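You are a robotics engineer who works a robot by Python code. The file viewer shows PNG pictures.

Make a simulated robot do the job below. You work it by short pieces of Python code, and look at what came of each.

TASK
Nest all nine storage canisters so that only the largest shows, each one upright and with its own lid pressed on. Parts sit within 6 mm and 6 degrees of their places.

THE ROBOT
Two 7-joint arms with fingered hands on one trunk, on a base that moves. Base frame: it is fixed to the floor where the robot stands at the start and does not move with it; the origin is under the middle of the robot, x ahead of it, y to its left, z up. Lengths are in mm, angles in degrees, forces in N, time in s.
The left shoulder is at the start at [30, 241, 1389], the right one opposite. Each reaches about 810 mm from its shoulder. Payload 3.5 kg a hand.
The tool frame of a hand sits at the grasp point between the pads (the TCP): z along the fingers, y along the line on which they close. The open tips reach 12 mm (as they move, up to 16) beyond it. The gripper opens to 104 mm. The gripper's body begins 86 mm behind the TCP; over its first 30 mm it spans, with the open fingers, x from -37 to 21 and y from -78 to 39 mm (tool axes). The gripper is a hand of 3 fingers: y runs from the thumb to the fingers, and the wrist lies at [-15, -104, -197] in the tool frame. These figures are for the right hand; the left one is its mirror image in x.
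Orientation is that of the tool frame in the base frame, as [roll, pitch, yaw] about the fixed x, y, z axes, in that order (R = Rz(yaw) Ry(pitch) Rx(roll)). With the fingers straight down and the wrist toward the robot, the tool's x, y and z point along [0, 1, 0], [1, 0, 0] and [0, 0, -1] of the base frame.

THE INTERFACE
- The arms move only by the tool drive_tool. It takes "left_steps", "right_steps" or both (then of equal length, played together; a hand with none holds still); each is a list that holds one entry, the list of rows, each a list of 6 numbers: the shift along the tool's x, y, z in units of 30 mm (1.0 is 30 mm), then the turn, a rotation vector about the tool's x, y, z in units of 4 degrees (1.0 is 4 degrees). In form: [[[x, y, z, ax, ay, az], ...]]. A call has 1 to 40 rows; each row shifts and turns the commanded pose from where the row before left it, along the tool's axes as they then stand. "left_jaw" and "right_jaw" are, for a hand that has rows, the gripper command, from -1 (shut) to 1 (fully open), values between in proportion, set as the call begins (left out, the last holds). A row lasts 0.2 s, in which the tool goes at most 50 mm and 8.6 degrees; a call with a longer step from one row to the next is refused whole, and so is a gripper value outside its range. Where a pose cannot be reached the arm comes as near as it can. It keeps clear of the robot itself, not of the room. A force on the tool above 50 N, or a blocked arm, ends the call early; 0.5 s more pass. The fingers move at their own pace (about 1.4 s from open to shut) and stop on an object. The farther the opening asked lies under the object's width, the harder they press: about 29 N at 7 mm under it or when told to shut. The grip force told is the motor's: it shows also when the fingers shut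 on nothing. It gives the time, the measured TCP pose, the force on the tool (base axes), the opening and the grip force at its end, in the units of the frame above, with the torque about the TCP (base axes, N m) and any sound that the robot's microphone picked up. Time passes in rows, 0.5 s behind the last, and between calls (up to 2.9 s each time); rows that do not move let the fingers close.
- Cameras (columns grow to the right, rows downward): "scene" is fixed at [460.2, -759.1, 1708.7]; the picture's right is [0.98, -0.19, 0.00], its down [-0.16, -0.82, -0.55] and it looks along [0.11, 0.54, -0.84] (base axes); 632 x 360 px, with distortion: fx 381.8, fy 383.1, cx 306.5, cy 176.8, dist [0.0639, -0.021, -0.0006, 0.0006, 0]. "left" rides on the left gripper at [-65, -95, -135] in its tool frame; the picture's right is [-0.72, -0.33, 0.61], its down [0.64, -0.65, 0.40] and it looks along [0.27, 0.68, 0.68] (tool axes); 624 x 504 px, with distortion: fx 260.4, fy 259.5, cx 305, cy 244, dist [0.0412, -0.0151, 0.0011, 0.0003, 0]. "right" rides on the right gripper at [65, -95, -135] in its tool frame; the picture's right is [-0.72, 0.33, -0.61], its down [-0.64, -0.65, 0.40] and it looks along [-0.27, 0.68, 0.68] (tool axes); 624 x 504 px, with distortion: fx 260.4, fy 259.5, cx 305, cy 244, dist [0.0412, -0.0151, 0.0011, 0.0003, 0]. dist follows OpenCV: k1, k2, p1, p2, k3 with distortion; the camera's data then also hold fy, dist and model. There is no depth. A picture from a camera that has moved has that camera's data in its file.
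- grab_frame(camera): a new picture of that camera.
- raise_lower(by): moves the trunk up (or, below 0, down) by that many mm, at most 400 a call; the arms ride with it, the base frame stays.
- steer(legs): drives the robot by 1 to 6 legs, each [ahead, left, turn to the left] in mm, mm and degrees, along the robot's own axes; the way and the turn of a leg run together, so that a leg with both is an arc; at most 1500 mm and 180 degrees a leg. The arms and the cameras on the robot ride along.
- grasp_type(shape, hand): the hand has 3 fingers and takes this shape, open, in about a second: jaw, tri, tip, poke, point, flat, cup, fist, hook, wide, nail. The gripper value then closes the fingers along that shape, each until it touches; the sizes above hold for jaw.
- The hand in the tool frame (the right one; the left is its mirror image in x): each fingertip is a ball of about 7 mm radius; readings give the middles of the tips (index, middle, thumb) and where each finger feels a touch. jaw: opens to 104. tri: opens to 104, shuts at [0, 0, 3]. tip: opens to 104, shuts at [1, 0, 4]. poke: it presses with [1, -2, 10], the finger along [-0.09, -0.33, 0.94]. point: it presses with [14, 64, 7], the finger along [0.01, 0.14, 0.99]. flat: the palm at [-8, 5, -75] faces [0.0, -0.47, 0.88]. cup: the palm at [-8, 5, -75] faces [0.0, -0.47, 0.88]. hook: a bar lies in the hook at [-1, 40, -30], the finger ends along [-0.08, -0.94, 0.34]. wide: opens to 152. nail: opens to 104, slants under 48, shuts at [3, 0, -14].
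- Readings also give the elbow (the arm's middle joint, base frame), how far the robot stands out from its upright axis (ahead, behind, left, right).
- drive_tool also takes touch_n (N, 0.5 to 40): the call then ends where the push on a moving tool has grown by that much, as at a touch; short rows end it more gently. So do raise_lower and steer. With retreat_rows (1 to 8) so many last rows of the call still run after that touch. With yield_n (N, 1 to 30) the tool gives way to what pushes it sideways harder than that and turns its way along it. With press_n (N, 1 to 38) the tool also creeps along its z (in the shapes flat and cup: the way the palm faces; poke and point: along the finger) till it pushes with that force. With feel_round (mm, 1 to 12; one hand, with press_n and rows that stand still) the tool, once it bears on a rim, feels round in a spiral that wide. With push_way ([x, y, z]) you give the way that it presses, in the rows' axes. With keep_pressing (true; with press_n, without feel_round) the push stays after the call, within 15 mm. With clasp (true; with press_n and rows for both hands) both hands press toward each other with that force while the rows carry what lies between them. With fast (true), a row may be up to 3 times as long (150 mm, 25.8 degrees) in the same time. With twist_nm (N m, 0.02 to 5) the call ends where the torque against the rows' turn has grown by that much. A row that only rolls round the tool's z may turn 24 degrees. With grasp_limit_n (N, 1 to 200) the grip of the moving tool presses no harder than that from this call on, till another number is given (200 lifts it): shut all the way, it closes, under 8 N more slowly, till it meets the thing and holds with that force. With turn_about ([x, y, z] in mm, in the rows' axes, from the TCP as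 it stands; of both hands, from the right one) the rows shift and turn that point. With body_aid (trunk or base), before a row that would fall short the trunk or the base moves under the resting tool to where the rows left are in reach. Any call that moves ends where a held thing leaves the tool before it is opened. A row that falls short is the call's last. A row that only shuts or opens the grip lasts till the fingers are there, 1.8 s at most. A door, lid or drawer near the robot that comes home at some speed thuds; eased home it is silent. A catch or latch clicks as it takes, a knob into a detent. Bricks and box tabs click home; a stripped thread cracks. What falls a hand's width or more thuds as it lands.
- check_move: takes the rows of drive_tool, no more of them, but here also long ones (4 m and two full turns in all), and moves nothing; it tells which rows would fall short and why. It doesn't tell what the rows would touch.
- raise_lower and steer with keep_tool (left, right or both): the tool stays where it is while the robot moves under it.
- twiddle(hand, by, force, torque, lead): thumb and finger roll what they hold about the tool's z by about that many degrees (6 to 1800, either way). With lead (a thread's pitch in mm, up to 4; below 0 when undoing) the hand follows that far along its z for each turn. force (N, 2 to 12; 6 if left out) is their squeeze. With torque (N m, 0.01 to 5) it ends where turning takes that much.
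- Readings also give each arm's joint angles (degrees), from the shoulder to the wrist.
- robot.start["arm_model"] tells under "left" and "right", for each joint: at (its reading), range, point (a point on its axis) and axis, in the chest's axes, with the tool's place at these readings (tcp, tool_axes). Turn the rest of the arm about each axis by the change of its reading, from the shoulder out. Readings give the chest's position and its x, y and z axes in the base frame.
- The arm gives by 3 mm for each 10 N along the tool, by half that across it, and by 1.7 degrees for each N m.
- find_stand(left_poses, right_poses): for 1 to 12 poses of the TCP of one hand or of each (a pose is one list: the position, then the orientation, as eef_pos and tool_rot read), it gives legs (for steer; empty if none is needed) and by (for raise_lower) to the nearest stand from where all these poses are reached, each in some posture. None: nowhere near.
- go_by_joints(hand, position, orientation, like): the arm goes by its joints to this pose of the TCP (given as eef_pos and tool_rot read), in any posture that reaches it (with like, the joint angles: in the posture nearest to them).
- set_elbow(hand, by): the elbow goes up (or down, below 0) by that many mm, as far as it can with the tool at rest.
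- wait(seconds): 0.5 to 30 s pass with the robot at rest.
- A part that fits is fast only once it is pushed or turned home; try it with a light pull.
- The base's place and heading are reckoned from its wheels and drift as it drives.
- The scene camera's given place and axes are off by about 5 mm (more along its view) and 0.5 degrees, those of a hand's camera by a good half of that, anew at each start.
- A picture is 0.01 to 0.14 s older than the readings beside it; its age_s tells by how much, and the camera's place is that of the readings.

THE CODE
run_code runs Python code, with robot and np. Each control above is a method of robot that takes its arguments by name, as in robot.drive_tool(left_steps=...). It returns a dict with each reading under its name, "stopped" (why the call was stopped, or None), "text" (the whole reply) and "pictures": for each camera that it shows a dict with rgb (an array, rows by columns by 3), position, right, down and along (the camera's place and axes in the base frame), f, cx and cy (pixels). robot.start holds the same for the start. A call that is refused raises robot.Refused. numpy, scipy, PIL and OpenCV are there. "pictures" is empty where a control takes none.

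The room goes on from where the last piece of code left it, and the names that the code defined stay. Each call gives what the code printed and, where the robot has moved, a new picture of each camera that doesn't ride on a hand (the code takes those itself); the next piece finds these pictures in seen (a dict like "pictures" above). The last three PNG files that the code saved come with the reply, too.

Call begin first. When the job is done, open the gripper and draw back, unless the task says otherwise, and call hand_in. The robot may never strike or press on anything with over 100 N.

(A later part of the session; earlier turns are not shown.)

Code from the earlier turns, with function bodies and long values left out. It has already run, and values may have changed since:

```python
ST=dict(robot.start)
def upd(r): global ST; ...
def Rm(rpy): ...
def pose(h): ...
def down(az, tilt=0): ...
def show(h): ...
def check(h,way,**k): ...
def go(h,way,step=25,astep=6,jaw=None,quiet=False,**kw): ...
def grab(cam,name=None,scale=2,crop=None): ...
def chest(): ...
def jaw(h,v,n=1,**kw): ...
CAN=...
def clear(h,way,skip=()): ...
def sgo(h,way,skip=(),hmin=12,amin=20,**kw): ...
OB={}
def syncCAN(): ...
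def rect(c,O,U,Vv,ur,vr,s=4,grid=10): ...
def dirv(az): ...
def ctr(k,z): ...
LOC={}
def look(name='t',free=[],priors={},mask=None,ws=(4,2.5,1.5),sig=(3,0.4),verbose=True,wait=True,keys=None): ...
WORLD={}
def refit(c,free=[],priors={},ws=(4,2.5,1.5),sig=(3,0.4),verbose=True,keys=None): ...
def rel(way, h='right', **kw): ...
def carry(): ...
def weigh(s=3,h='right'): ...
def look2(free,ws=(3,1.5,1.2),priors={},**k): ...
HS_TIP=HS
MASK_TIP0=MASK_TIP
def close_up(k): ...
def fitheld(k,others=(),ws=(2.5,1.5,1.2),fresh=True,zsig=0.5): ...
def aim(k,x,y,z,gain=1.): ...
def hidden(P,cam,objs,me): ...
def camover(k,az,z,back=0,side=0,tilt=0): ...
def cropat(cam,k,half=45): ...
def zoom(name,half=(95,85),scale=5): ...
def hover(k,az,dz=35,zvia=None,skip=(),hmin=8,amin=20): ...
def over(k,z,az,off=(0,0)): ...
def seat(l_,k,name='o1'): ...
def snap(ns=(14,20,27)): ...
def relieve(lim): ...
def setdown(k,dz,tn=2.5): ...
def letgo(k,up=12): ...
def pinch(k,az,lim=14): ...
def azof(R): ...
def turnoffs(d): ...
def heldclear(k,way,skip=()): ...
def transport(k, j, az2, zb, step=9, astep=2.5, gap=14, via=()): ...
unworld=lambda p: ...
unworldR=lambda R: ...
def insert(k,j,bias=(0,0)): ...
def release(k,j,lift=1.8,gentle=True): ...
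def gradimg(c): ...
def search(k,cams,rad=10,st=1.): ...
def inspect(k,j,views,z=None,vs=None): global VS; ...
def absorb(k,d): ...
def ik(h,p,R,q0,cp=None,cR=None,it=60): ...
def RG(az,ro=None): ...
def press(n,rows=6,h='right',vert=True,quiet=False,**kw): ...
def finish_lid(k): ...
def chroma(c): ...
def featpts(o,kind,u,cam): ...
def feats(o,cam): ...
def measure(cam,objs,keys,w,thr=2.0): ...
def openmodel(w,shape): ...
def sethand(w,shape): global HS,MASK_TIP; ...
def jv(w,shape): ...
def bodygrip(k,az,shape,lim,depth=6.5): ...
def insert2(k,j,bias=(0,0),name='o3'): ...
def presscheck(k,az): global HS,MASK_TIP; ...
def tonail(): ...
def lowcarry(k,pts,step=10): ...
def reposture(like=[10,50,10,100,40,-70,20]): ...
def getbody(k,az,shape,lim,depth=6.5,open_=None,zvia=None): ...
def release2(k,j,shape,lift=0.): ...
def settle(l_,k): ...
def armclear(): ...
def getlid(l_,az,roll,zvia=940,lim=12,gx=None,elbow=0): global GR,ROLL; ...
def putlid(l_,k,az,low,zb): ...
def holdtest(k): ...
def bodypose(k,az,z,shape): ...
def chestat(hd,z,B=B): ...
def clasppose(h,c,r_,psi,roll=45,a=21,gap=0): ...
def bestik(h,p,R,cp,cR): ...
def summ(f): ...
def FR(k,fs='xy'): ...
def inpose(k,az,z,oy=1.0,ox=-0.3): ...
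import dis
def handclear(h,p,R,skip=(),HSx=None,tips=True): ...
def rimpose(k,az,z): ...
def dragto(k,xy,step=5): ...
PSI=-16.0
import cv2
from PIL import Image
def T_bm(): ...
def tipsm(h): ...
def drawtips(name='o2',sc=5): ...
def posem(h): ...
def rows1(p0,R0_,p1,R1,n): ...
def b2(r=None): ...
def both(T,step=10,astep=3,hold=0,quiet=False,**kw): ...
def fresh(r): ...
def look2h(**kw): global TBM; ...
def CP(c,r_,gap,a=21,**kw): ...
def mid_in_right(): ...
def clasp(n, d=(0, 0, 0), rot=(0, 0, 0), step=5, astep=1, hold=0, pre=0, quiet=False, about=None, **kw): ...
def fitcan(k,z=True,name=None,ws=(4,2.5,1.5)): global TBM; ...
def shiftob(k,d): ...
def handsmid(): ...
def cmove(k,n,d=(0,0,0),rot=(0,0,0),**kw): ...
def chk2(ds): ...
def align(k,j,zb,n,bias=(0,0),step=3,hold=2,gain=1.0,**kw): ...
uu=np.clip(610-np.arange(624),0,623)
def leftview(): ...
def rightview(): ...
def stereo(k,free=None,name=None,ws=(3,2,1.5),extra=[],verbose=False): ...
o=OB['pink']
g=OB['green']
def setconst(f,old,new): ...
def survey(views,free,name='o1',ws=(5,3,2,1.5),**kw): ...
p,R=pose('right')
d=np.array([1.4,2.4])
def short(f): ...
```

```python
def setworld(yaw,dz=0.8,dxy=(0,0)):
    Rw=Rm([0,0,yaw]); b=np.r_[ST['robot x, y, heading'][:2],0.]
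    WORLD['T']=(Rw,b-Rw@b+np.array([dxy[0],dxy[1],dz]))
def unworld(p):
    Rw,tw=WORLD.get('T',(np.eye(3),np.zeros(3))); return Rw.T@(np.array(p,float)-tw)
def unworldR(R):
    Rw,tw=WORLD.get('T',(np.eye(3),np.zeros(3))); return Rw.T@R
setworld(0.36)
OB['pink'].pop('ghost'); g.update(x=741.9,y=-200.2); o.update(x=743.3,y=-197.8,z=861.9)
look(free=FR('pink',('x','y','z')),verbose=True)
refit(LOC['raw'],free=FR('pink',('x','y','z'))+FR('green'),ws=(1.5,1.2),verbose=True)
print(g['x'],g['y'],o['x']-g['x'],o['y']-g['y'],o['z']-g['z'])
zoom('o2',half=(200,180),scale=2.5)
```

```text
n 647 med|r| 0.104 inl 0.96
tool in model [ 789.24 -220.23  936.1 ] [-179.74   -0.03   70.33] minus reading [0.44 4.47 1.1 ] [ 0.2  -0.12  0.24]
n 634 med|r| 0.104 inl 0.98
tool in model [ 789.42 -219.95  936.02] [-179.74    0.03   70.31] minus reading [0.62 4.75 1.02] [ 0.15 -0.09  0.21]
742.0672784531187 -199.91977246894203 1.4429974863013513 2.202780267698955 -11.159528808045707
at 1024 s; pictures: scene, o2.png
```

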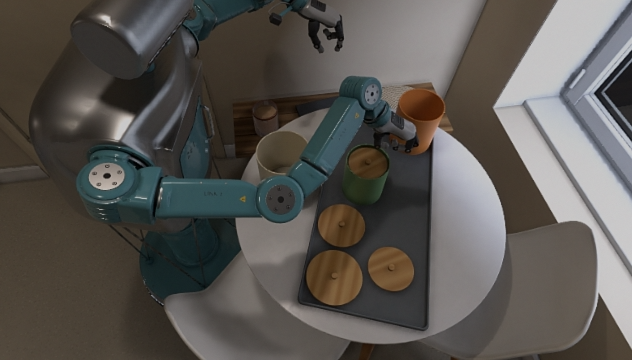

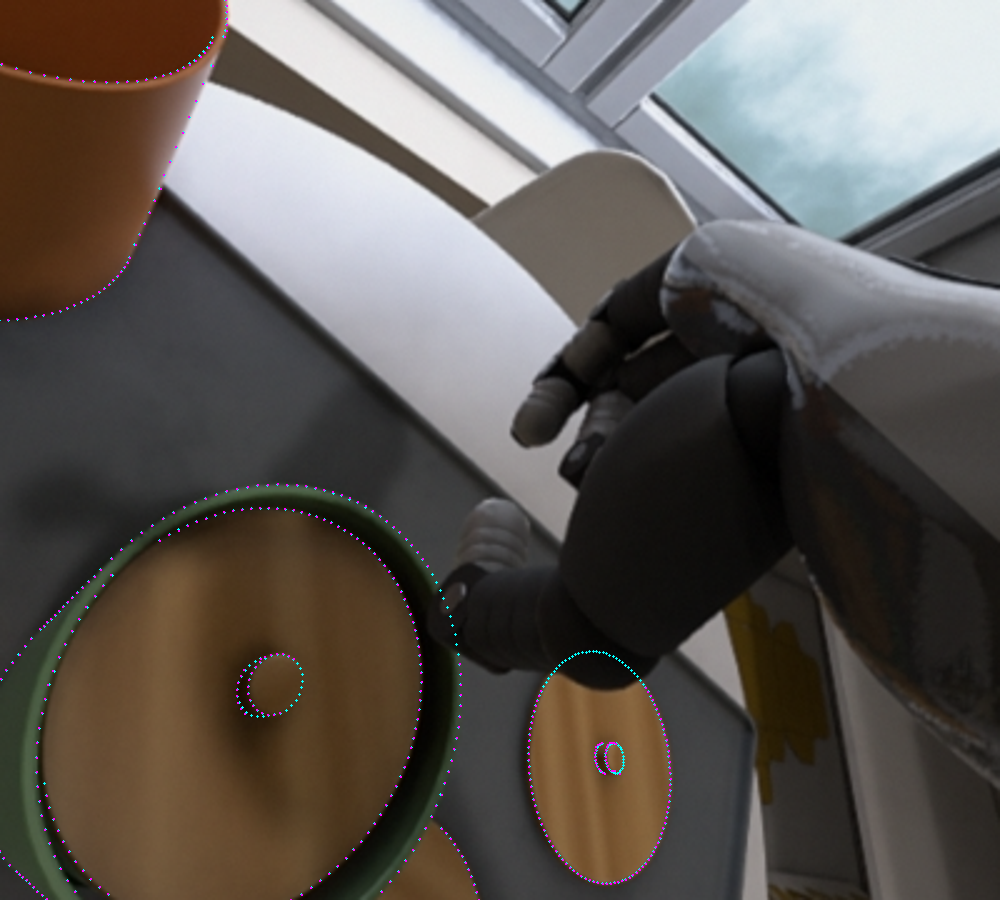

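```python
OB['pink']['ghost']=True; syncCAN(); setworld(0.36,dxy=(0,0.4))
print(getlid('c',-5,0))
```

```text
every row is in reach ({'hand': (119, 'green'), 'arm': (89, 'chair')}, np.float64(0.0), array([ 62.44,  30.56, -53.23,  72.39,  40.75, -53.73,  24.48])) (np.float64(165.20203747524104), 'chair')
every row is in reach ({'hand': (119, 'green'), 'arm': (88, 'chair')}, np.float64(0.0), array([ 62.03,  30.29, -52.37,  72.39,  40.4 , -54.05,  24.03])) (np.float64(121.2481829430055), 'chair')
(np.float64(94.66500437858627), 'chair')
touch [747.1, -458.1, 738.7] [None, None, [-1.3, -20.7, -6.8]]
c in tool [ 1.06 -1.16 -4.76] tilt in tool (about x,y) [ 2.2  -2.31]
t 1042.1 pos [746.6, -458.0, 738.1] F [-1.7, 0.0, 4.0] T [0.03, 0.01, 0.0] open 11.3 grip 5.9 tips [[2.6, 12.3, -14.0], [-8.6, -3.3, -59.2], [3.4, -13.2, -16.1]] stop None
   > right_mean force: [-1.12, -0.03, 3.35]
   > right_touch: [[2.3, 7.5, -11.3], -, [2.9, -8.7, -11.6]]
   > right joints allow a turn about the tool's z of: [90.0, -60.0]
relieved [-0.2, 0.23, 0.19]
t 1043.7 pos [746.6, -458.0, 738.5] F [0.7, 0.2, 0.5] T [0.03, 0.03, -0.02] open 10.3 grip 11.8 tips [[2.6, 12.3, -14.0], [-8.9, -1.9, -59.3], [3.5, -13.2, -14.3]] stop None
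   > right_mean force: [0.12, 0.1, 0.68]
   > right_touch: [[2.1, 7.0, -9.6], -, [2.4, -9.0, -10.8]]
   > right joints allow a turn about the tool's z of: [90.0, -60.0]
c in tool [ 1.4  -1.12 -4.94] tilt in tool (about x,y) [ 2.02 -2.29]
t 1045.5 pos [745.8, -457.5, 748.2] F [-0.4, -0.1, -0.6] T [-0.01, 0.0, 0.0] open 10.4 grip 12.2 tips [[3.2, 12.0, -13.0], [-8.9, -1.9, -59.3], [1.9, -14.7, -14.6]] stop None
   > right_touch: [[2.7, 6.4, -10.5], -, [2.2, -8.3, -10.8]]
   > right joints allow a turn about the tool's z of: [90.0, -60.0]
mean force [-0.04, -0.14, -0.41] grip 12.2 open 10.4
n 183 med|r| 0.143 inl 0.97
tool in model [ 748.37 -454.27  748.62] [177.41  -2.35  84.92] minus reading [ 1.77  3.23 -0.48] [-0.04  0.11  0.32]
c in tool [ 1.2  -0.94 -5.  ] tilt in tool (about x,y) [ 1.82 -1.05]
c {'type': 'lid', 'x': 747.3, 'y': -453.18, 'z': 753.62, 'r': 58.9, 'h': 4.0, 'kr': 7.62, 'kh': 8.46, 'tx': 1.23, 'ty': -0.88, 'held': 1.0}
bottom centre [ 747.36 -453.09  749.62]
True
at 1049 s; pictures: scene, o1.png
```

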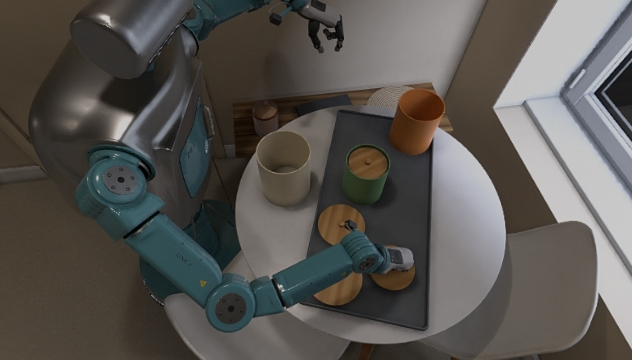

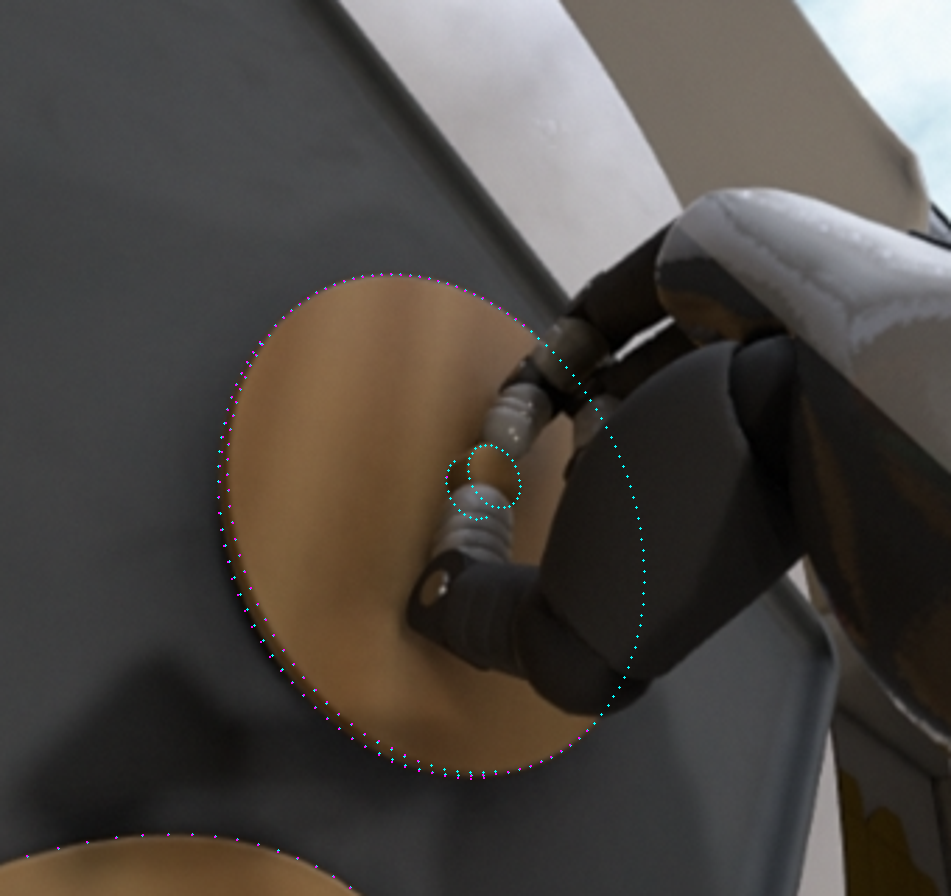

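```python
short(putlid); short(transport); short(seat); short(finish_lid)
```

```text
putlid : low;pop_jump_if_false to L1;lowcarry;_ l_, low;call;pop_jump_if_true to L1;return_ False;transport;_ l_, k;_ az, zb;call;pop_jump_if_true to L2;return_ False;fitheld;_ l_, k;build_list;call;seat;_ l_, k;'o1';call;settle;_ l_, k;call;store_ h_;h_;5.4;compare_op bool(>=);pop_jump_if_false to L3;zoom;'o2';(190, 180);2.5;('half', 'scale');call_kw;print;'NOT SEATED';call;return_ False;finish_lid;k;call;store_ ok;zoom;'o2';(190, 180);2.5;('half', 'scale');call_kw;ok;return_value
transport : OB;k;subscr;store_ o;OB;j;subscr;store_ t_;syncCAN;call;Rot;attr from_rotvec;np;attr radians;o;'tx';subscr;o;'ty';subscr;0;build_list;call;unary_negative;call;attr as_matrix;call;LOC;'R';subscr;op @;store__ R1, az2;azof;R1;call;op -;store_ d;Rm;0;0;d;build_list;call;R1;op @;store_ R2;o;'h';subscr;o;'type';subscr;'lid';compare_op bool(==);pop_jump_if_false to L1;3;jump_forward to L2;0;op +;store_ hh;toolfor;_ k, o;'x';subscr;o;'y';subscr;max;_ zb, hh;op +;o;'z';subscr;call;R1;call;build_list;enumerate;via;call;get_iter;_and_clear i;_and_clear x;_and_clear y;swap;build_list;swap;get_iter;for_iter to L4;unpack_sequence;store_ i;unpack_sequence;store_ x;store_ y;toolfor;_ k, x;y;_ zb, hh;op +;Rm;0;0;_ d, i;1;op +;op *;len;via;call;1;op +;op /;build_list;call;R1;op @;call;list_append;jump_backward to L3;end_for;swap;store_ y;store_ x;store_ i;op +;toolfor;_ k, t_;'x';subscr;t_;'y';subscr;_ zb, hh;op +;R2;call;toolfor;_ k, t_;'x';subscr;t_;'y';subscr;t_;'z';subscr;gap;op +;hh;op +;R2;call;build_list;op +;store_ way;way;get_iter;_and_clear p;_and_clear R;swap;build_list;swap;get_iter;for_iter to L8;unpack_sequence;store_ p;store_ R;unworld;p;call;R;pop_jump_if_not_none to L6;None;jump_forward to L7;unworldR;R;call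;build_tuple;list_append;jump_backward to L5;end_for;store_ wr;store_ p;store_ R;check;'right';wr;call;store_ t;clear;'right';wr;k;'table';build_tuple;('skip',);call_kw;unpack_sequence;store_ w;store_ e;store_ q;heldclear;k;way;call;store_ hc;print;t;attr split;'\n';call;0;subscr;w;hc;q;call;'fall short';t;contains_op;pop_jump_if_true to L9;w;'hand';subscr;0;subscr;6;compare_op bool(<);pop_jump_if_true to L9;w;'arm';subscr;0;subscr;15;compare_op bool(<);pop_jump_if_true to L9;hc;0;subscr;5;compare_op bool(<);pop_jump_if_false to L10;print;'NOT MOVED';call;return_ False;0.0;copy;o;'tx';store_subscr;o;'ty';store_subscr;way;get_iter;for_iter to L13;store_ w_;rel;w_;build_list;_ step, astep;True;('step', 'astep', 'quiet');call_kw;store_ r;r;'stopped';subscr;pop_jump_if_true to L12;'out of reach';r;'text';subscr;contains_op;pop_jump_if_true to L12;jump_backward to L11;brief;r;call;return_ False;end_for;o;'type';subscr;'lid';compare_op bool(!=);pop_jump_if_false to L14;turnoffs;d;call;brief;_check r;call;return_ True;swap;swap;store_ y;store_ x;store_ i;reraise;swap;swap;store_ R;store_ p;reraise
seat : OB;k;subscr;store_ o;rel;aim;_ l_, o;'x';subscr;o;'y';subscr;o;'z';subscr;14;op +;call;build_list;4;True;('step', 'quiet');call_kw;fitheld;_ l_, k;build_list;call;zoom;name;(130, 120);3.6;('half', 'scale');call_kw;OB;k;subscr;store_ o;rel;aim;_ l_, o;'x';subscr;o;'y';subscr;o;'z';subscr;9;op +;call;build_list;3;True;('step', 'quiet');call_kw;rel;toolfor;_ l_, o;'x';subscr;o;'y';subscr;o;'z';subscr;1;op +;call;build_list;1;2.5;('step', 'touch_n');call_kw;store_ r;look;False;('verbose',);call_kw;carry;call;print;'lid top over rim';OB;l_;subscr;'z';subscr;o;'z';subscr;op -;'offset';OB;l_;subscr;'x';subscr;o;'x';subscr;op -;OB;l_;subscr;'y';subscr;o;'y';subscr;op -;call;return_ None
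finish_lid : snap;call;store_ ok;print;'snapped';ok;call;ok;pop_jump_if_true to L1;return_ False;press;1.5;12;True;('rows', 'quiet');call_kw;look;False;('verbose',);call_kw;carry;call;lidof;k;subscr;store_ l_;letgo;l_;16;('up',);call_kw;OB;k;subscr;'z';subscr;store_ z;OB;l_;subscr;attr update;OB;k;subscr;'x';subscr;OB;k;subscr;'y';subscr;z;4.1;op +;('x', 'y', 'z');call_kw;close_up;k;call;look;False;static;call;get_iter;_and_clear a;swap;build_list;swap;get_iter;for_iter to L4;store__ a, a;k;compare_op bool(!=);pop_jump_if_true to L3;jump_backward to L2;a;list_append;jump_backward to L2;end_for;swap;store_ a;('verbose', 'keys');call_kw;search;k;LOC;'cam';subscr;build_list;5;call;refit;LOC;'raw';subscr;'xyz';get_iter;_and_clear f;swap;build_list;swap;get_iter;for_iter to L6;store__ f, k;build_list;f;build_tuple;list_append;jump_backward to L5;end_for;swap;store_ f;(2, 1.2);k;'z';build_tuple;z;4.1;op +;0.5;build_tuple;build_map;('free', 'ws', 'priors');call_kw;print;'lid top over old rim';OB;k;subscr;'z';subscr;z;op -;call;z;4.1;op +;OB;k;subscr;'z';store_subscr;pob;k;build_list;call;syncCAN;call;return_ True;swap;swap;store_ a;reraise;swap;swap;store_ f;reraise
at 1049 s; pictures: none, as the robot has not moved
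```

```python
snap.__defaults__=((16,22,28,34),)
print(putlid('c','green',0,None,892))
```

```text
every row is in reach {'hand': (21, 'green'), 'arm': (93, 'chair')} (np.float64(17.0), 'green') [ 77.76   7.42 -60.89  87.56  32.66 -85.99  48.23]
t 1059.6 pos [741.1, -203.4, 888.0] F [-0.2, 0.2, -1.2] T [0.02, 0.0, 0.0] open 9.8 grip 12.0 tips [[3.2, 12.0, -13.0], [-8.9, -1.9, -59.3], [1.9, -14.7, -14.6]] stop None
   > right_touch: [[1.8, 6.1, -9.7], -, [1.7, -9.2, -11.0]]
   > right joints allow a turn about the tool's z of: [80.0, -100.0]
n 448 med|r| 0.158 inl 0.9
tool in model [ 741.91 -200.19  888.66] [178.17  -1.08  90.1 ] minus reading [0.81 3.41 0.76] [0.29 0.37 0.31]
c in tool [ 1.25 -0.79 -4.58] tilt in tool (about x,y) [2.19 0.8 ]
c {'type': 'lid', 'x': 740.97, 'y': -199.02, 'z': 893.24, 'r': 58.9, 'h': 4.0, 'kr': 7.62, 'kh': 8.46, 'tx': 1.88, 'ty': 0.37, 'held': 1.0}
green {'type': 'can', 'x': 742.23, 'y': -200.01, 'z': 873.3, 'r': 59.0, 'h': 135.8, 'w': 3.08, 'tx': 0.0, 'ty': 0.0}
bottom centre [ 740.94 -198.89  889.24]
n 427 med|r| 0.16 inl 0.92
tool in model [ 743.74 -201.77  883.07] [177.61   0.8   90.1 ] minus reading [0.74 2.43 0.97] [0.2  0.41 0.2 ]
c in tool [ 1.3  -0.79 -4.57] tilt in tool (about x,y) [2.27 0.94]
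c {'type': 'lid', 'x': 742.76, 'y': -200.42, 'z': 887.58, 'r': 58.9, 'h': 4.0, 'kr': 7.62, 'kh': 8.46, 'tx': 0.14, 'ty': -0.12, 'held': 1.0}
green {'type': 'can', 'x': 742.26, 'y': -199.85, 'z': 873.3, 'r': 59.0, 'h': 135.8, 'w': 3.08, 'tx': 0.0, 'ty': 0.0}
bottom centre [ 742.77 -200.41  883.58]
t 1064.0 pos [742.0, -205.3, 872.7] F [0.4, 0.5, 1.0] T [0.0, 0.02, 0.03] open 9.7 grip 11.8 tips [[3.2, 12.0, -13.0], [-8.9, -1.9, -59.3], [1.9, -14.7, -14.6]] stop stopped in row 8 (right hand): the force on the tool changed by as much as was asked; the commanded pose now lies on the row's line, as far along as the tool got
   > right_touch: [[2.0, 6.5, -10.4], -, [1.2, -9.2, -10.8]]
   > right joints allow a turn about the tool's z of: [80.0, -100.0]
   > stopped in row 8 (right hand): the force on the tool changed by as much as was asked; the commanded pose now lies on the row's line, as far along as the tool got
lid top over rim 3.4977678086041806 offset -0.46502671806661056 0.23246435704325563
at 3 N: lid top over rim 2.76 offset [-1.    0.25] [0.8, -1.2, 2.5]
t 1067.9 pos [742.5, -204.6, 871.2] F [-1.8, -0.9, 16.7] T [0.04, 0.06, 0.0] open 11.6 grip 11.8 tips [[3.4, 11.9, -14.0], [-8.9, -1.9, -59.3], [2.1, -14.1, -15.6]] stop None
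   > right_mean force: [-1.78, -1.52, 12.93]
   > right_touch: [[2.8, 7.1, -9.8], -, [2.2, -8.9, -9.9]]
   > right joints allow a turn about the tool's z of: [80.0, -90.0]
   > heard: snap
snapped True
n 462 med|r| 0.151 inl 0.96
tool in model [ 742.02 -201.09  887.66] [177.15   1.1   90.16] minus reading [0.02 4.11 1.06] [ 0.   -0.05  0.26]
lid top over old rim 3.342619527045713
green {'type': 'closed', 'x': 741.93, 'y': -200.04, 'z': 877.4, 'r': 59.0, 'h': 140.0, 'kr': 7.7, 'kh': 8.5, 'tx': 0.0, 'ty': 0.0, 'extra': 9.0}
True
at 1074 s; pictures: scene, o1.png, o2.png
```

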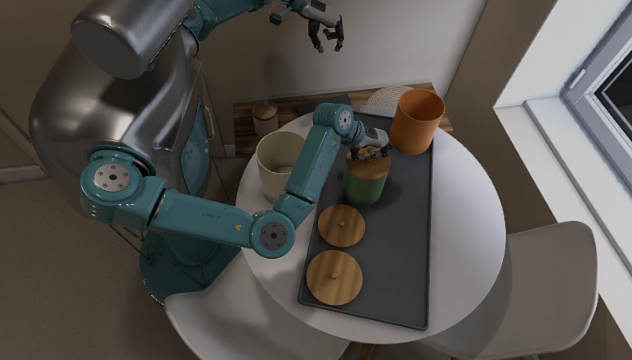

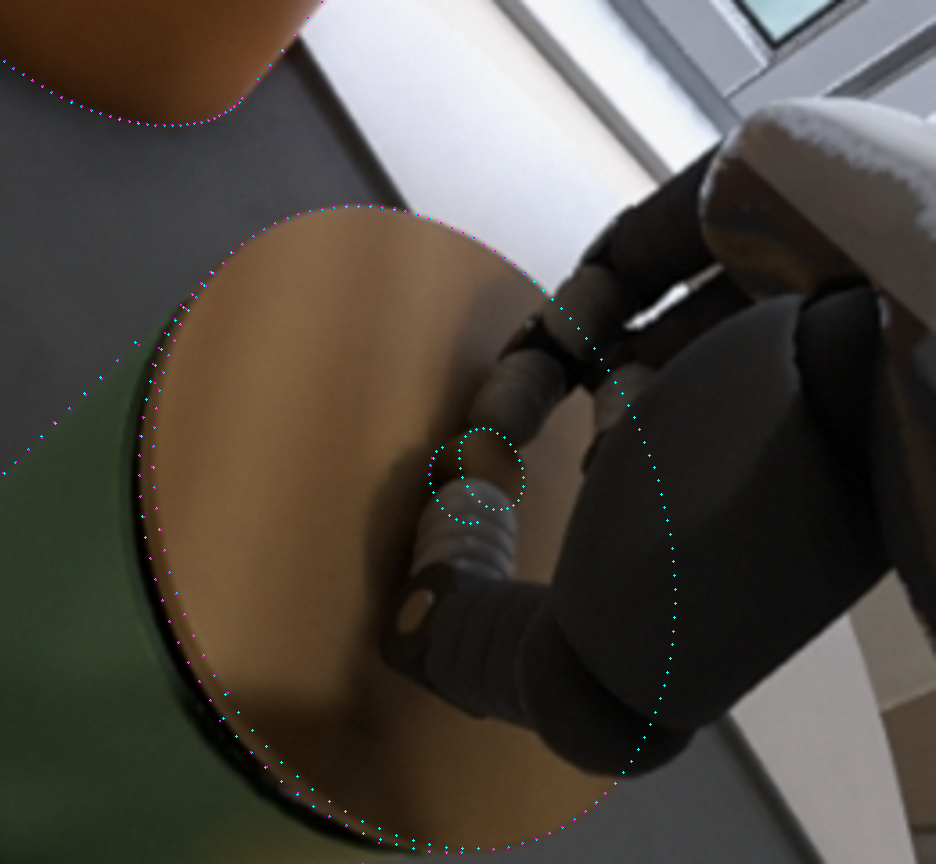

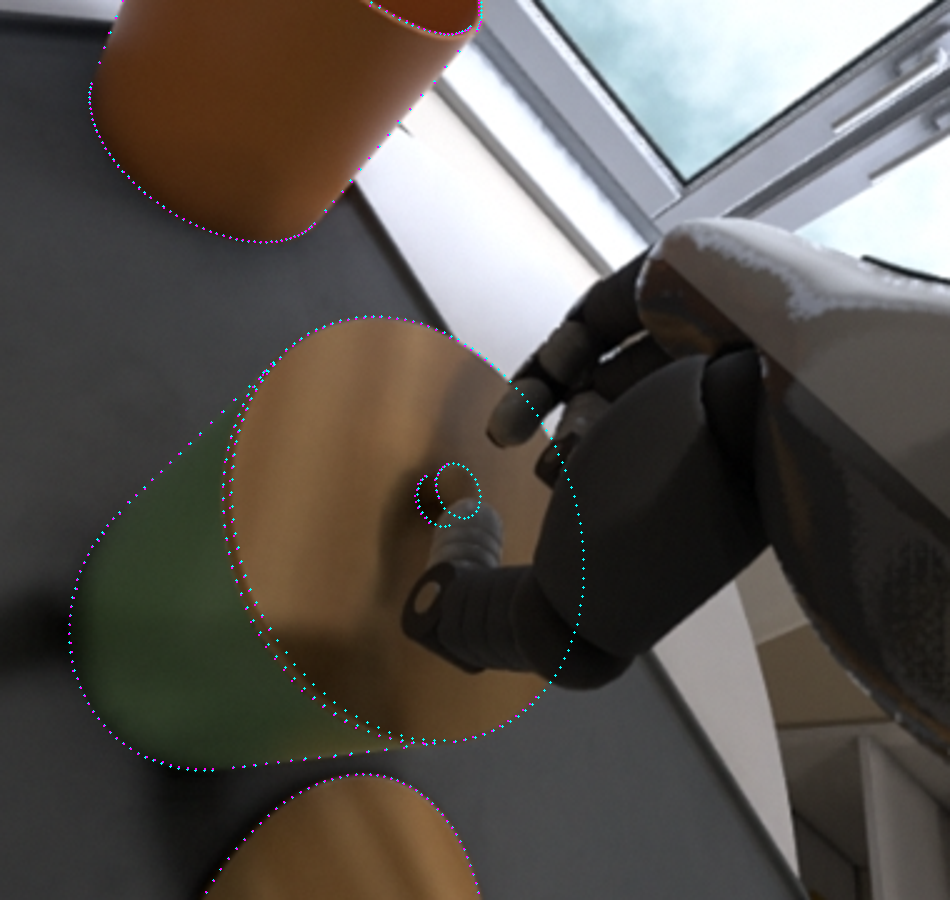

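```python
OB['green']['z']=876.9; syncCAN()
p,R=pose('right'); go('right',[(p+[0,0,70],R)],step=12,quiet=True)
r=sgo('right',[(np.array([850,-290,970.]),down(5))],quiet=True)
c=look(free=FR('green',('x','y','z')),verbose=True); print(OB['green'])
cam=LOC['cam']
im=rect(cam,np.array([0,0,737.5]),np.array([1,0,0.]),np.array([0,-1,0.]),(780,1060),(-60,400),s=2.2,grid=20)
print(type(im))
(im if isinstance(im,Image.Image) else Image.fromarray(im)).save('o1.png')
```

```text
n 295 med|r| 0.107 inl 0.98
tool in model [ 851.52 -284.87  970.18] [-179.58    0.24   95.54] minus reading [2.22 5.23 0.18] [0.04 0.22 0.24]
{'type': 'closed', 'x': np.float64(742.6237389618801), 'y': np.float64(-199.18810433604673), 'z': np.float64(876.3939708841787), 'r': 59.0, 'h': 140.0, 'kr': 7.7, 'kh': 8.5, 'tx': 0.0, 'ty': 0.0, 'extra': 9}
<class 'PIL.Image.Image'>
at 1078 s; pictures: scene, o1.png
```

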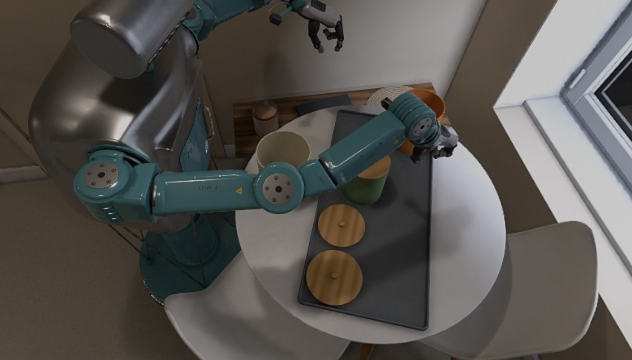

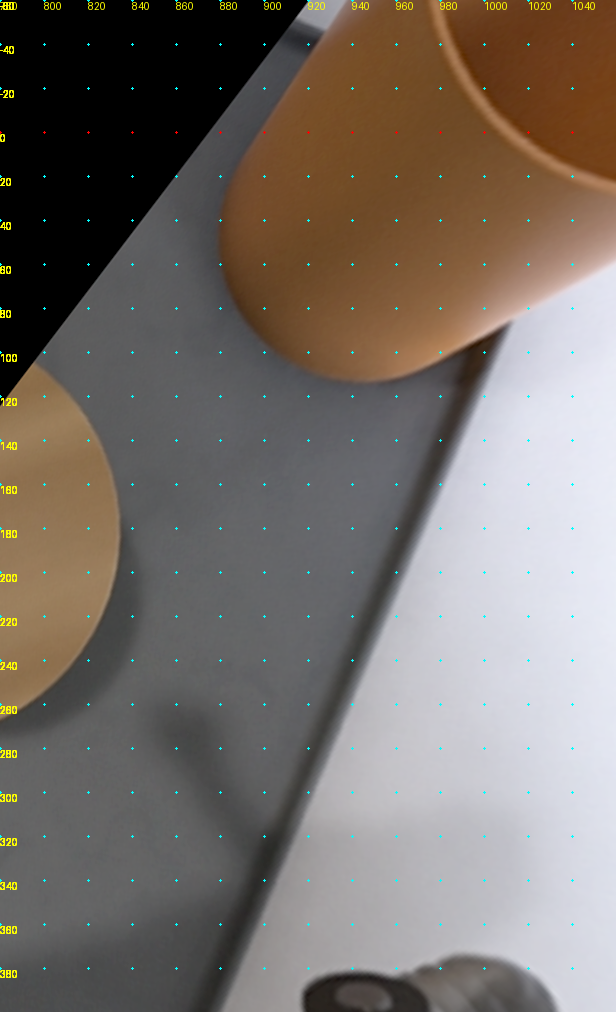

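```python
OB['green'].update(x=742.1,y=-199.8,z=876.8); syncCAN()
def hsopen(a):
    out=[]
    for c_,r_ in HS_TIP:
        c_=list(c_)
        if c_[2]>-80 and abs(c_[1])>10:
            f=(a-14.5)*min(1,(85+c_[2])/88)*np.sign(c_[1]); c_[1]+=f
        out.append((tuple(c_),r_))
    return out
cp,cR=chest()
def lipd(x,y): return (951+0.415*(y+200)-x)*0.9236
for O in ((884,-182),(898,-148),(880,-140),(860,-90)):
    CAN['orange'][0:2]=O
    for psi in (-16,-5,5):
        s_=''
        for h in ('right','left'):
            p,R=clasppose(h,(742.1,-199.8,866),59,psi,roll=48,a=27,gap=6)
            d=handclear(h,p,R,skip=('green',),HSx=hsopen(27)); q1=bestik(h,p,R,cp,cR)
            p,R=clasppose(h,(O[0]+7,O[1],908),59,psi,roll=48,a=27,gap=-4); q2=bestik(h,p,R,cp,cR)
            s_+=f" | {h} clr {d[0]:.0f} {d[1]} arm {q1[3]} far q4 {q2[0][3]} err {q2[1]}"
        print(O,round(lipd(*O)),psi,s_)
syncCAN()
```

```text
(884, -182) 69 -16  | right clr 89 orange arm 51 far q4 49.0 err 0.0 | left clr 23 orange arm 71 far q4 53.0 err 0.0
(884, -182) 69 -5  | right clr 76 orange arm 71 far q4 17.0 err 7.0 | left clr 42 orange arm 63 far q4 72.0 err 0.0
(884, -182) 69 5  | right clr 63 orange arm 99 far q4 20.0 err 38.6 | left clr 56 orange arm 61 far q4 83.0 err 0.2
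(898, -148) 69 -16  | right clr 115 beige arm 51 far q4 40.0 err 0.1 | left clr 21 orange arm 71 far q4 47.0 err 0.0
(898, -148) 69 -5  | right clr 108 orange arm 71 far q4 13.0 err 16.9 | left clr 39 orange arm 63 far q4 68.0 err 0.0
(898, -148) 69 5  | right clr 96 orange arm 99 far q4 14.0 err 50.3 | left clr 57 orange arm 61 far q4 81.0 err 0.1
(880, -140) 89 -16  | right clr 112 orange arm 51 far q4 52.0 err 0.0 | left clr 1 orange arm 71 far q4 57.0 err 0.0
(880, -140) 89 -5  | right clr 101 orange arm 71 far q4 11.0 err 0.4 | left clr 20 orange arm 63 far q4 76.0 err 0.0
(880, -140) 89 5  | right clr 90 orange arm 99 far q4 17.0 err 34.7 | left clr 37 orange arm 61 far q4 87.0 err 0.0
(860, -90) 126 -16  | right clr 115 beige arm 51 far q4 61.0 err 0.0 | left clr -18 orange arm 71 far q4 67.0 err 0.0
(860, -90) 126 -5  | right clr 118 table arm 71 far q4 41.0 err 0.0 | left clr -5 orange arm 63 far q4 83.0 err 0.1
(860, -90) 126 5  | right clr 118 table arm 99 far q4 17.0 err 17.5 | left clr 12 orange arm 61 far q4 95.0 err 0.0
at 1078 s; pictures: none, as the robot has not moved
```

```python
setworld(0.40,dxy=(0.5,0.3))
r=sgo('right',[(np.array([800,-370,985.]),down(45))],quiet=True); show('right')
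upd(robot.grasp_type(shape='tri',hand='left')); jaw('left',jv(34,'tri'),grasp_limit_n=20)
look2h(free=FR('orange'),verbose=True); print(OB['orange'])
def rimposeL(k,azp,z):
    o=OB[k]; return (ctr(k,z)+dirv(azp)*(o['r']-1.5),down(azp-180))
og=OB['orange']
HS=hsopen(24)
p,R=rimposeL('orange',125,og['z']+60)
print(check('left',[(unworld(p),R),(unworld(p-[0,0,68]),R),(unworld(p-[61,135,68]),R)]).split('\n')[0],clear('left',[(p,R),(p-[0,0,68],R),(p-[61,135,68],R)],skip=('orange',)))
r=sgo('left',[(unworld(p),unworldR(R))],quiet=True); show('left')
look2h(); zoom('o1',half=(300,240),scale=1.8)
cl=grab('left','l',scale=1.7)
```

```text
right t 1079.4 pos [799.9, -370.5, 982.7] rot [180.0, 0.0, 135.1] F [-0.3, -0.3, -0.6] T [0.02, 0.01, -0.01] open 22.7 grip 0.1 elbow [469.5, -430.6, 1104.9] q [98.4, 8.1, -41.2, 33.4, 71.0, -83.3, -42.6] chest [231.9, -89.6, 1108.2] stop None
n 583 med|r| 0.119 inl 0.92
tool in model [ 801.47 -366.96  984.45] [-179.89   -0.01  135.2 ] minus reading [1.37 3.64 1.65] [-0.    0.16  0.3 ]
{'type': 'can', 'x': np.float64(945.027736969264), 'y': np.float64(-47.03631272709242), 'z': np.float64(890.3682291572188), 'r': 65.5, 'h': 153.8, 'w': np.float64(3.07621773945452)}
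every row is in reach ({'hand': (62, 'green'), 'arm': (92, 'wall')}, np.float64(0.2), array([ 78.23,  20.58, -46.44,  67.63,  58.6 , -72.92,  -7.56]))
left t 1085.5 pos [907.4, -0.7, 949.6] rot [180.0, 0.2, 34.3] F [-0.5, 0.1, -0.2] T [0.01, 0.0, 0.0] open 34.4 grip 0.0 elbow [609.1, 183.9, 1058.2] q [88.2, 28.0, -39.5, 51.0, 68.4, -80.3, -29.0] chest [231.8, -89.7, 1108.2] stop None
at 1086 s; pictures: scene, o1.png, l.png
```

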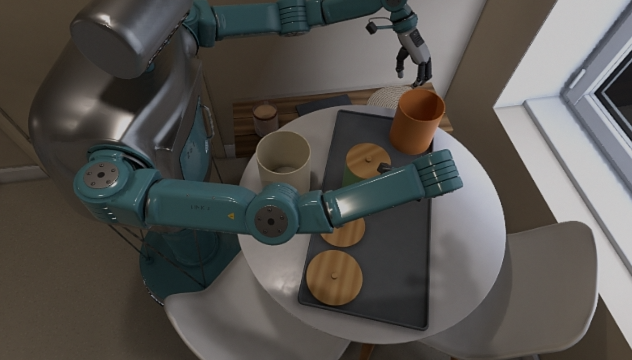

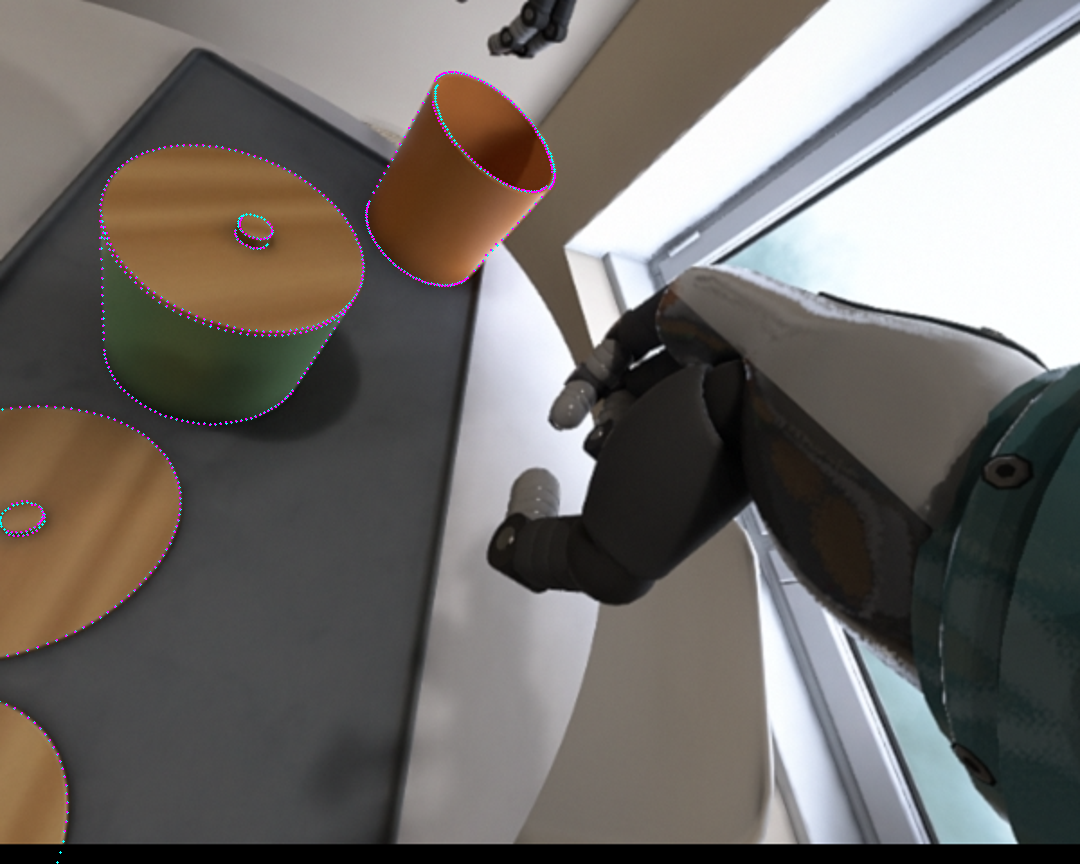

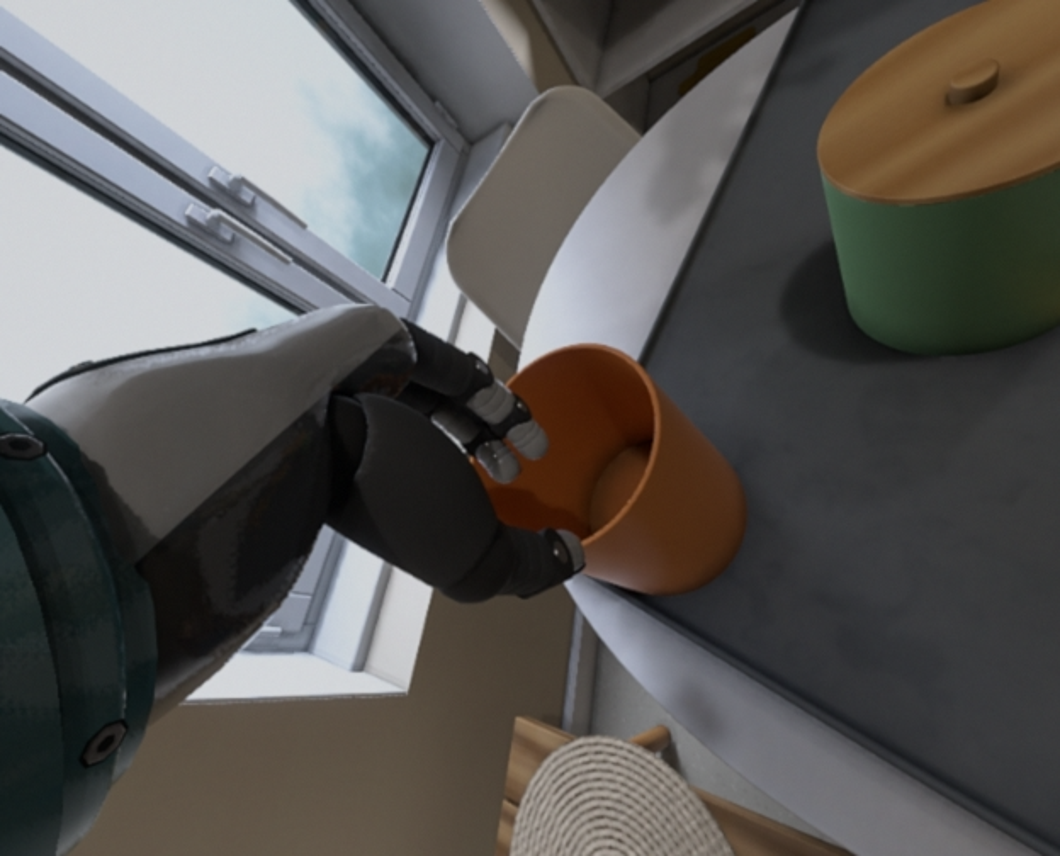

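```python
r=both({'left':rimposeL('orange',125,og['z']+16)},step=10,quiet=True)
look2h()
r=both({'left':rimposeL('orange',125,og['z']-8)},step=4,touch_n=3)
print(rimposeL('orange',125,og['z']-8)[0])
if not r['stopped']:
    fresh(jaw('left',-1,n=3,grasp_limit_n=20) or ST); b2()
    ZL=posem('left')[0][2]; RL=posem('left')[1]
    def dragL(k,xy,step=5):
        o=OB[k]; d=np.array([xy[0]-o['x'],xy[1]-o['y'],0.]); p=posem('left')[0]+d; p[2]=ZL
        r=both({'left':(p,RL)},step=step,touch_n=8,quiet=True)
        o['x'],o['y']=xy; o['unsure']=True; look2h(); o.pop('unsure'); o.setdefault('tx',0.);o.setdefault('ty',0.)
        look2h(free=FR(k,('x','y','z','tx','ty')),ws=(5,3,2,1.5))
        print(k,{f:round(float(o[f]),2) for f in ('x','y','z','tx','ty')},'tool',posem('left')[0].round(1),ST['left_contact_force'],r['stopped'],'lip',round(lipd(o['x'],o['y']),1))
        return r
    og.update(tx=0.,ty=0.); look2h(free=FR('orange',('x','y','tx','ty'))); print(og)
    r=dragL('orange',(931,-62))
    zoom('o1',half=(300,240),scale=1.8)
```

```text
right p [ 801.3 -366.8  984.5] rot [-179.9   -0.   135.2] F [0.8, 0.7, -0.2] T [0.0, 0.0, 0.0] open 22.7 touch None
  left p [909.6   5.6 881.8] rot [-180.    -0.1   34.7] F [0.0, -0.3, -0.7] T [0.01, -0.02, 0.02] open 34.4 touch None
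  stopped: None []
[908.32   5.39 882.37]
  right p [ 801.3 -366.7  984.6] rot [-179.9   -0.   135.2] F [-0.06, 0.05, -0.08] T [0.03, 0.0, 0.0] open 22.7 touch None
  left p [909.5   5.7 882. ] rot [-180.    -0.1   34.7] F [-0.04, -0.08, -0.02] T [0.0, -0.01, -0.07] open 0.8 touch [[-7.8, 3.2, 3.9], [10.0, 3.8, 3.5], [-0.2, -0.8, 3.5]]
{'type': 'can', 'x': np.float64(943.8158474154104), 'y': np.float64(-47.881169792171995), 'z': np.float64(890.3682291572188), 'r': 65.5, 'h': 153.8, 'w': np.float64(3.07621773945452), 'tx': np.float64(0.3699899087579833), 'ty': np.float64(-0.8713470170057649)}
orange {'x': 934.52, 'y': -56.89, 'z': 887.57, 'tx': -0.26, 'ty': -0.79} tool [896.   -7.4 881.5] [0.4, 0.2, 0.1] None lip 70.1
at 1094 s; pictures: scene, o1.png
```

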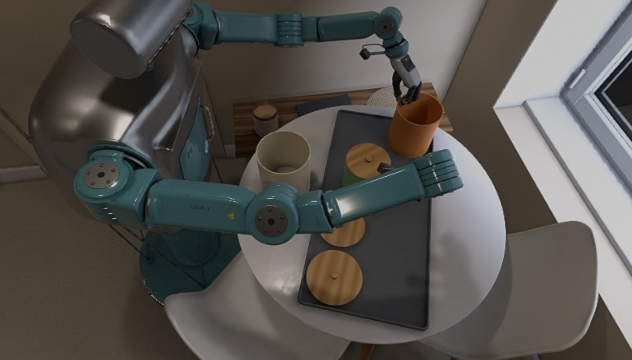

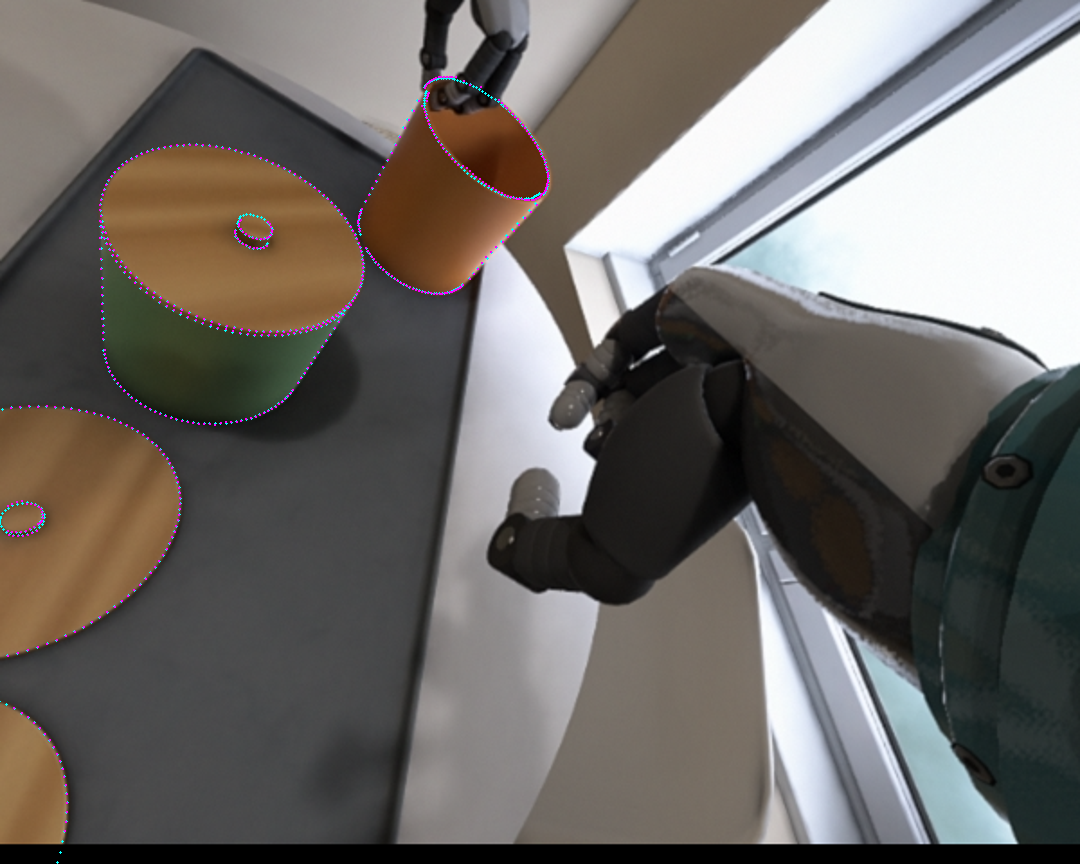

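```python
og.update(z=890.37,x=931,y=-61); look2h(free=FR('orange',('x','y','tx','ty'))); print(og)
def dragL(k,xy,step=5):
    o=OB[k]; d=np.array([xy[0]-o['x'],xy[1]-o['y'],0.]); p=posem('left')[0]+d; p[2]=ZL
    r=both({'left':(p,RL)},step=step,touch_n=8,quiet=True)
    o['x'],o['y']=xy
    look2h(free=FR(k,('x','y','tx','ty')),ws=(5,3,2,1.5))
    print(k,{f:round(float(o[f]),2) for f in ('x','y','z','tx','ty')},'tool',posem('left')[0].round(1),ST['left_contact_force'],r['stopped'],'lip',round(lipd(o['x'],o['y']),1))
    return r
r=dragL('orange',(904,-125))
if not r['stopped'] and abs(og['tx'])+abs(og['ty'])<3: r=dragL('orange',(883,-181))
zoom('o1',half=(300,240),scale=1.8)
```

```text
{'type': 'can', 'x': np.float64(933.0343687072234), 'y': np.float64(-59.95861537551961), 'z': 890.37, 'r': 65.5, 'h': 153.8, 'w': np.float64(3.07621773945452), 'tx': np.float64(0.3513092638792912), 'ty': np.float64(-1.0461730009945094)}
orange {'x': 903.69, 'y': -126.01, 'z': 890.37, 'tx': -0.04, 'ty': -1.22} tool [867.1 -74.  880.8] [-0.3, -0.1, -0.9] None lip 72.1
orange {'x': 883.33, 'y': -181.85, 'z': 890.37, 'tx': 0.29, 'ty': 1.42} tool [ 846.3 -129.9  882.5] [0.4, 0.9, -0.3] None lip 69.5
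at 1102 s; pictures: scene, o1.png
```

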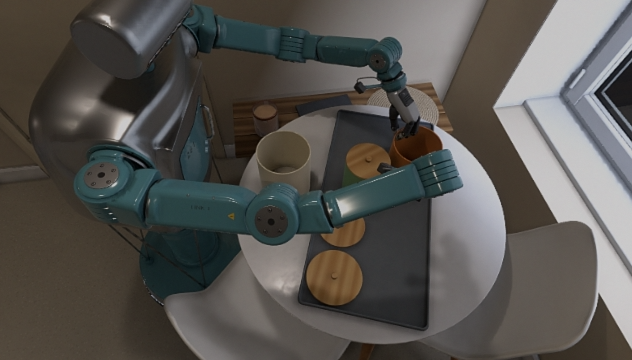

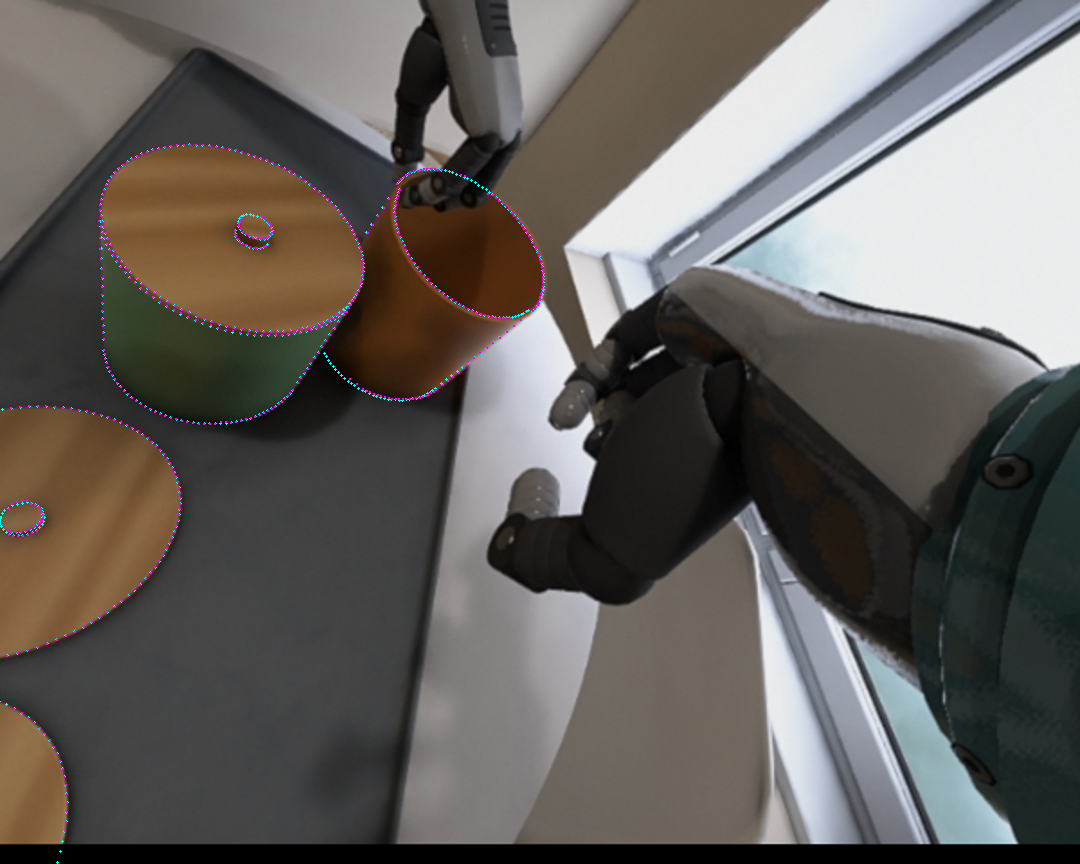

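```python
p,R=posem('left'); both({'left':(p-[0,0,1.0],R)},step=1,quiet=True)
jaw('left',jv(34,'tri'),n=2)
p,R=posem('left'); both({'left':(p+[0,0,90],R)},step=10,quiet=True)
og.update(tx=0.,ty=0.); syncCAN()
for h in ('right','left'):
    upd(robot.grasp_type(shape='tip',hand=h)); jaw(h,jv(40,'tip'),grasp_limit_n=200)
print(ST['right_fingertips'],ST['left_fingertips'],ST['right_opening'],ST['left_opening'])
HS=hsopen(27)
MASK40=cv2.dilate(MASK_TIP0.astype(np.uint8),np.ones((17,17),np.uint8)).astype(bool); MASK_TIP=MASK40
ML=cv2.dilate(MASK40[:,uu].astype(np.uint8),np.ones((11,11),np.uint8)).astype(bool)
def CP(c,r_,gap,a=27,roll=48): return {h:clasppose(h,c,r_,PSI,a=a,gap=gap,roll=roll) for h in ('right','left')}
T=CP(ctr('orange',985)-35*dirv(PSI),59,25)
for h in ('left','right'):
    r=sgo(h,[(unworld(T[h][0]),unworldR(T[h][1]))],quiet=True); show(h)
look2h(free=FR('orange'),ws=(5,3,2,1.5)); print(og)
bot,cams,M=stereo('orange',free=FR('orange',('x','y','z')),name='o2')
zoom('o1',half=(300,240),scale=1.8)
```

```text
[[0.1, 25.5, 3.8], [-8.8, -4.4, -46.3], [0.0, -27.9, 2.9]] [[0.6, 25.9, 4.5], [8.4, -4.0, -48.4], [-0.2, -27.2, 2.9]] 39.9 38.8
left t 1114.3 pos [873.5, -92.2, 985.1] rot [179.4, 47.6, 72.7] F [0.0, 0.7, -0.2] T [0.0, -0.01, -0.04] open 39.1 grip 0.0 elbow [589.3, 191.8, 984.4] q [71.4, 27.0, -23.6, 71.4, 69.1, -69.9, 31.4] chest [231.7, -89.7, 1108.7] stop None
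right t 1117.3 pos [825.2, -261.3, 989.1] rot [-179.7, -48.2, 73.4] F [0.0, 0.2, -0.7] T [0.0, -0.01, 0.03] open 39.9 grip 0.0 elbow [438.4, -445.3, 984.9] q [74.8, 11.5, -35.2, 73.7, 52.1, -63.9, 52.6] chest [232.1, -89.6, 1107.8] stop None
{'type': 'can', 'x': np.float64(883.2036603861723), 'y': np.float64(-182.07911676546257), 'z': 890.37, 'r': 65.5, 'h': 153.8, 'w': np.float64(3.07621773945452), 'tx': 0.0, 'ty': 0.0}
stereo orange {'x': 883.13, 'y': -182.43, 'z': 890.54, 'tx': 0.0, 'ty': 0.0} bottom [ 883.1 -182.4  736.7] Lcam shift [-3.2  1.2 -0.7] Rcam shift [0.1 0.1 0.1]
at 1118 s; pictures: scene, o2.png, o1.png
```

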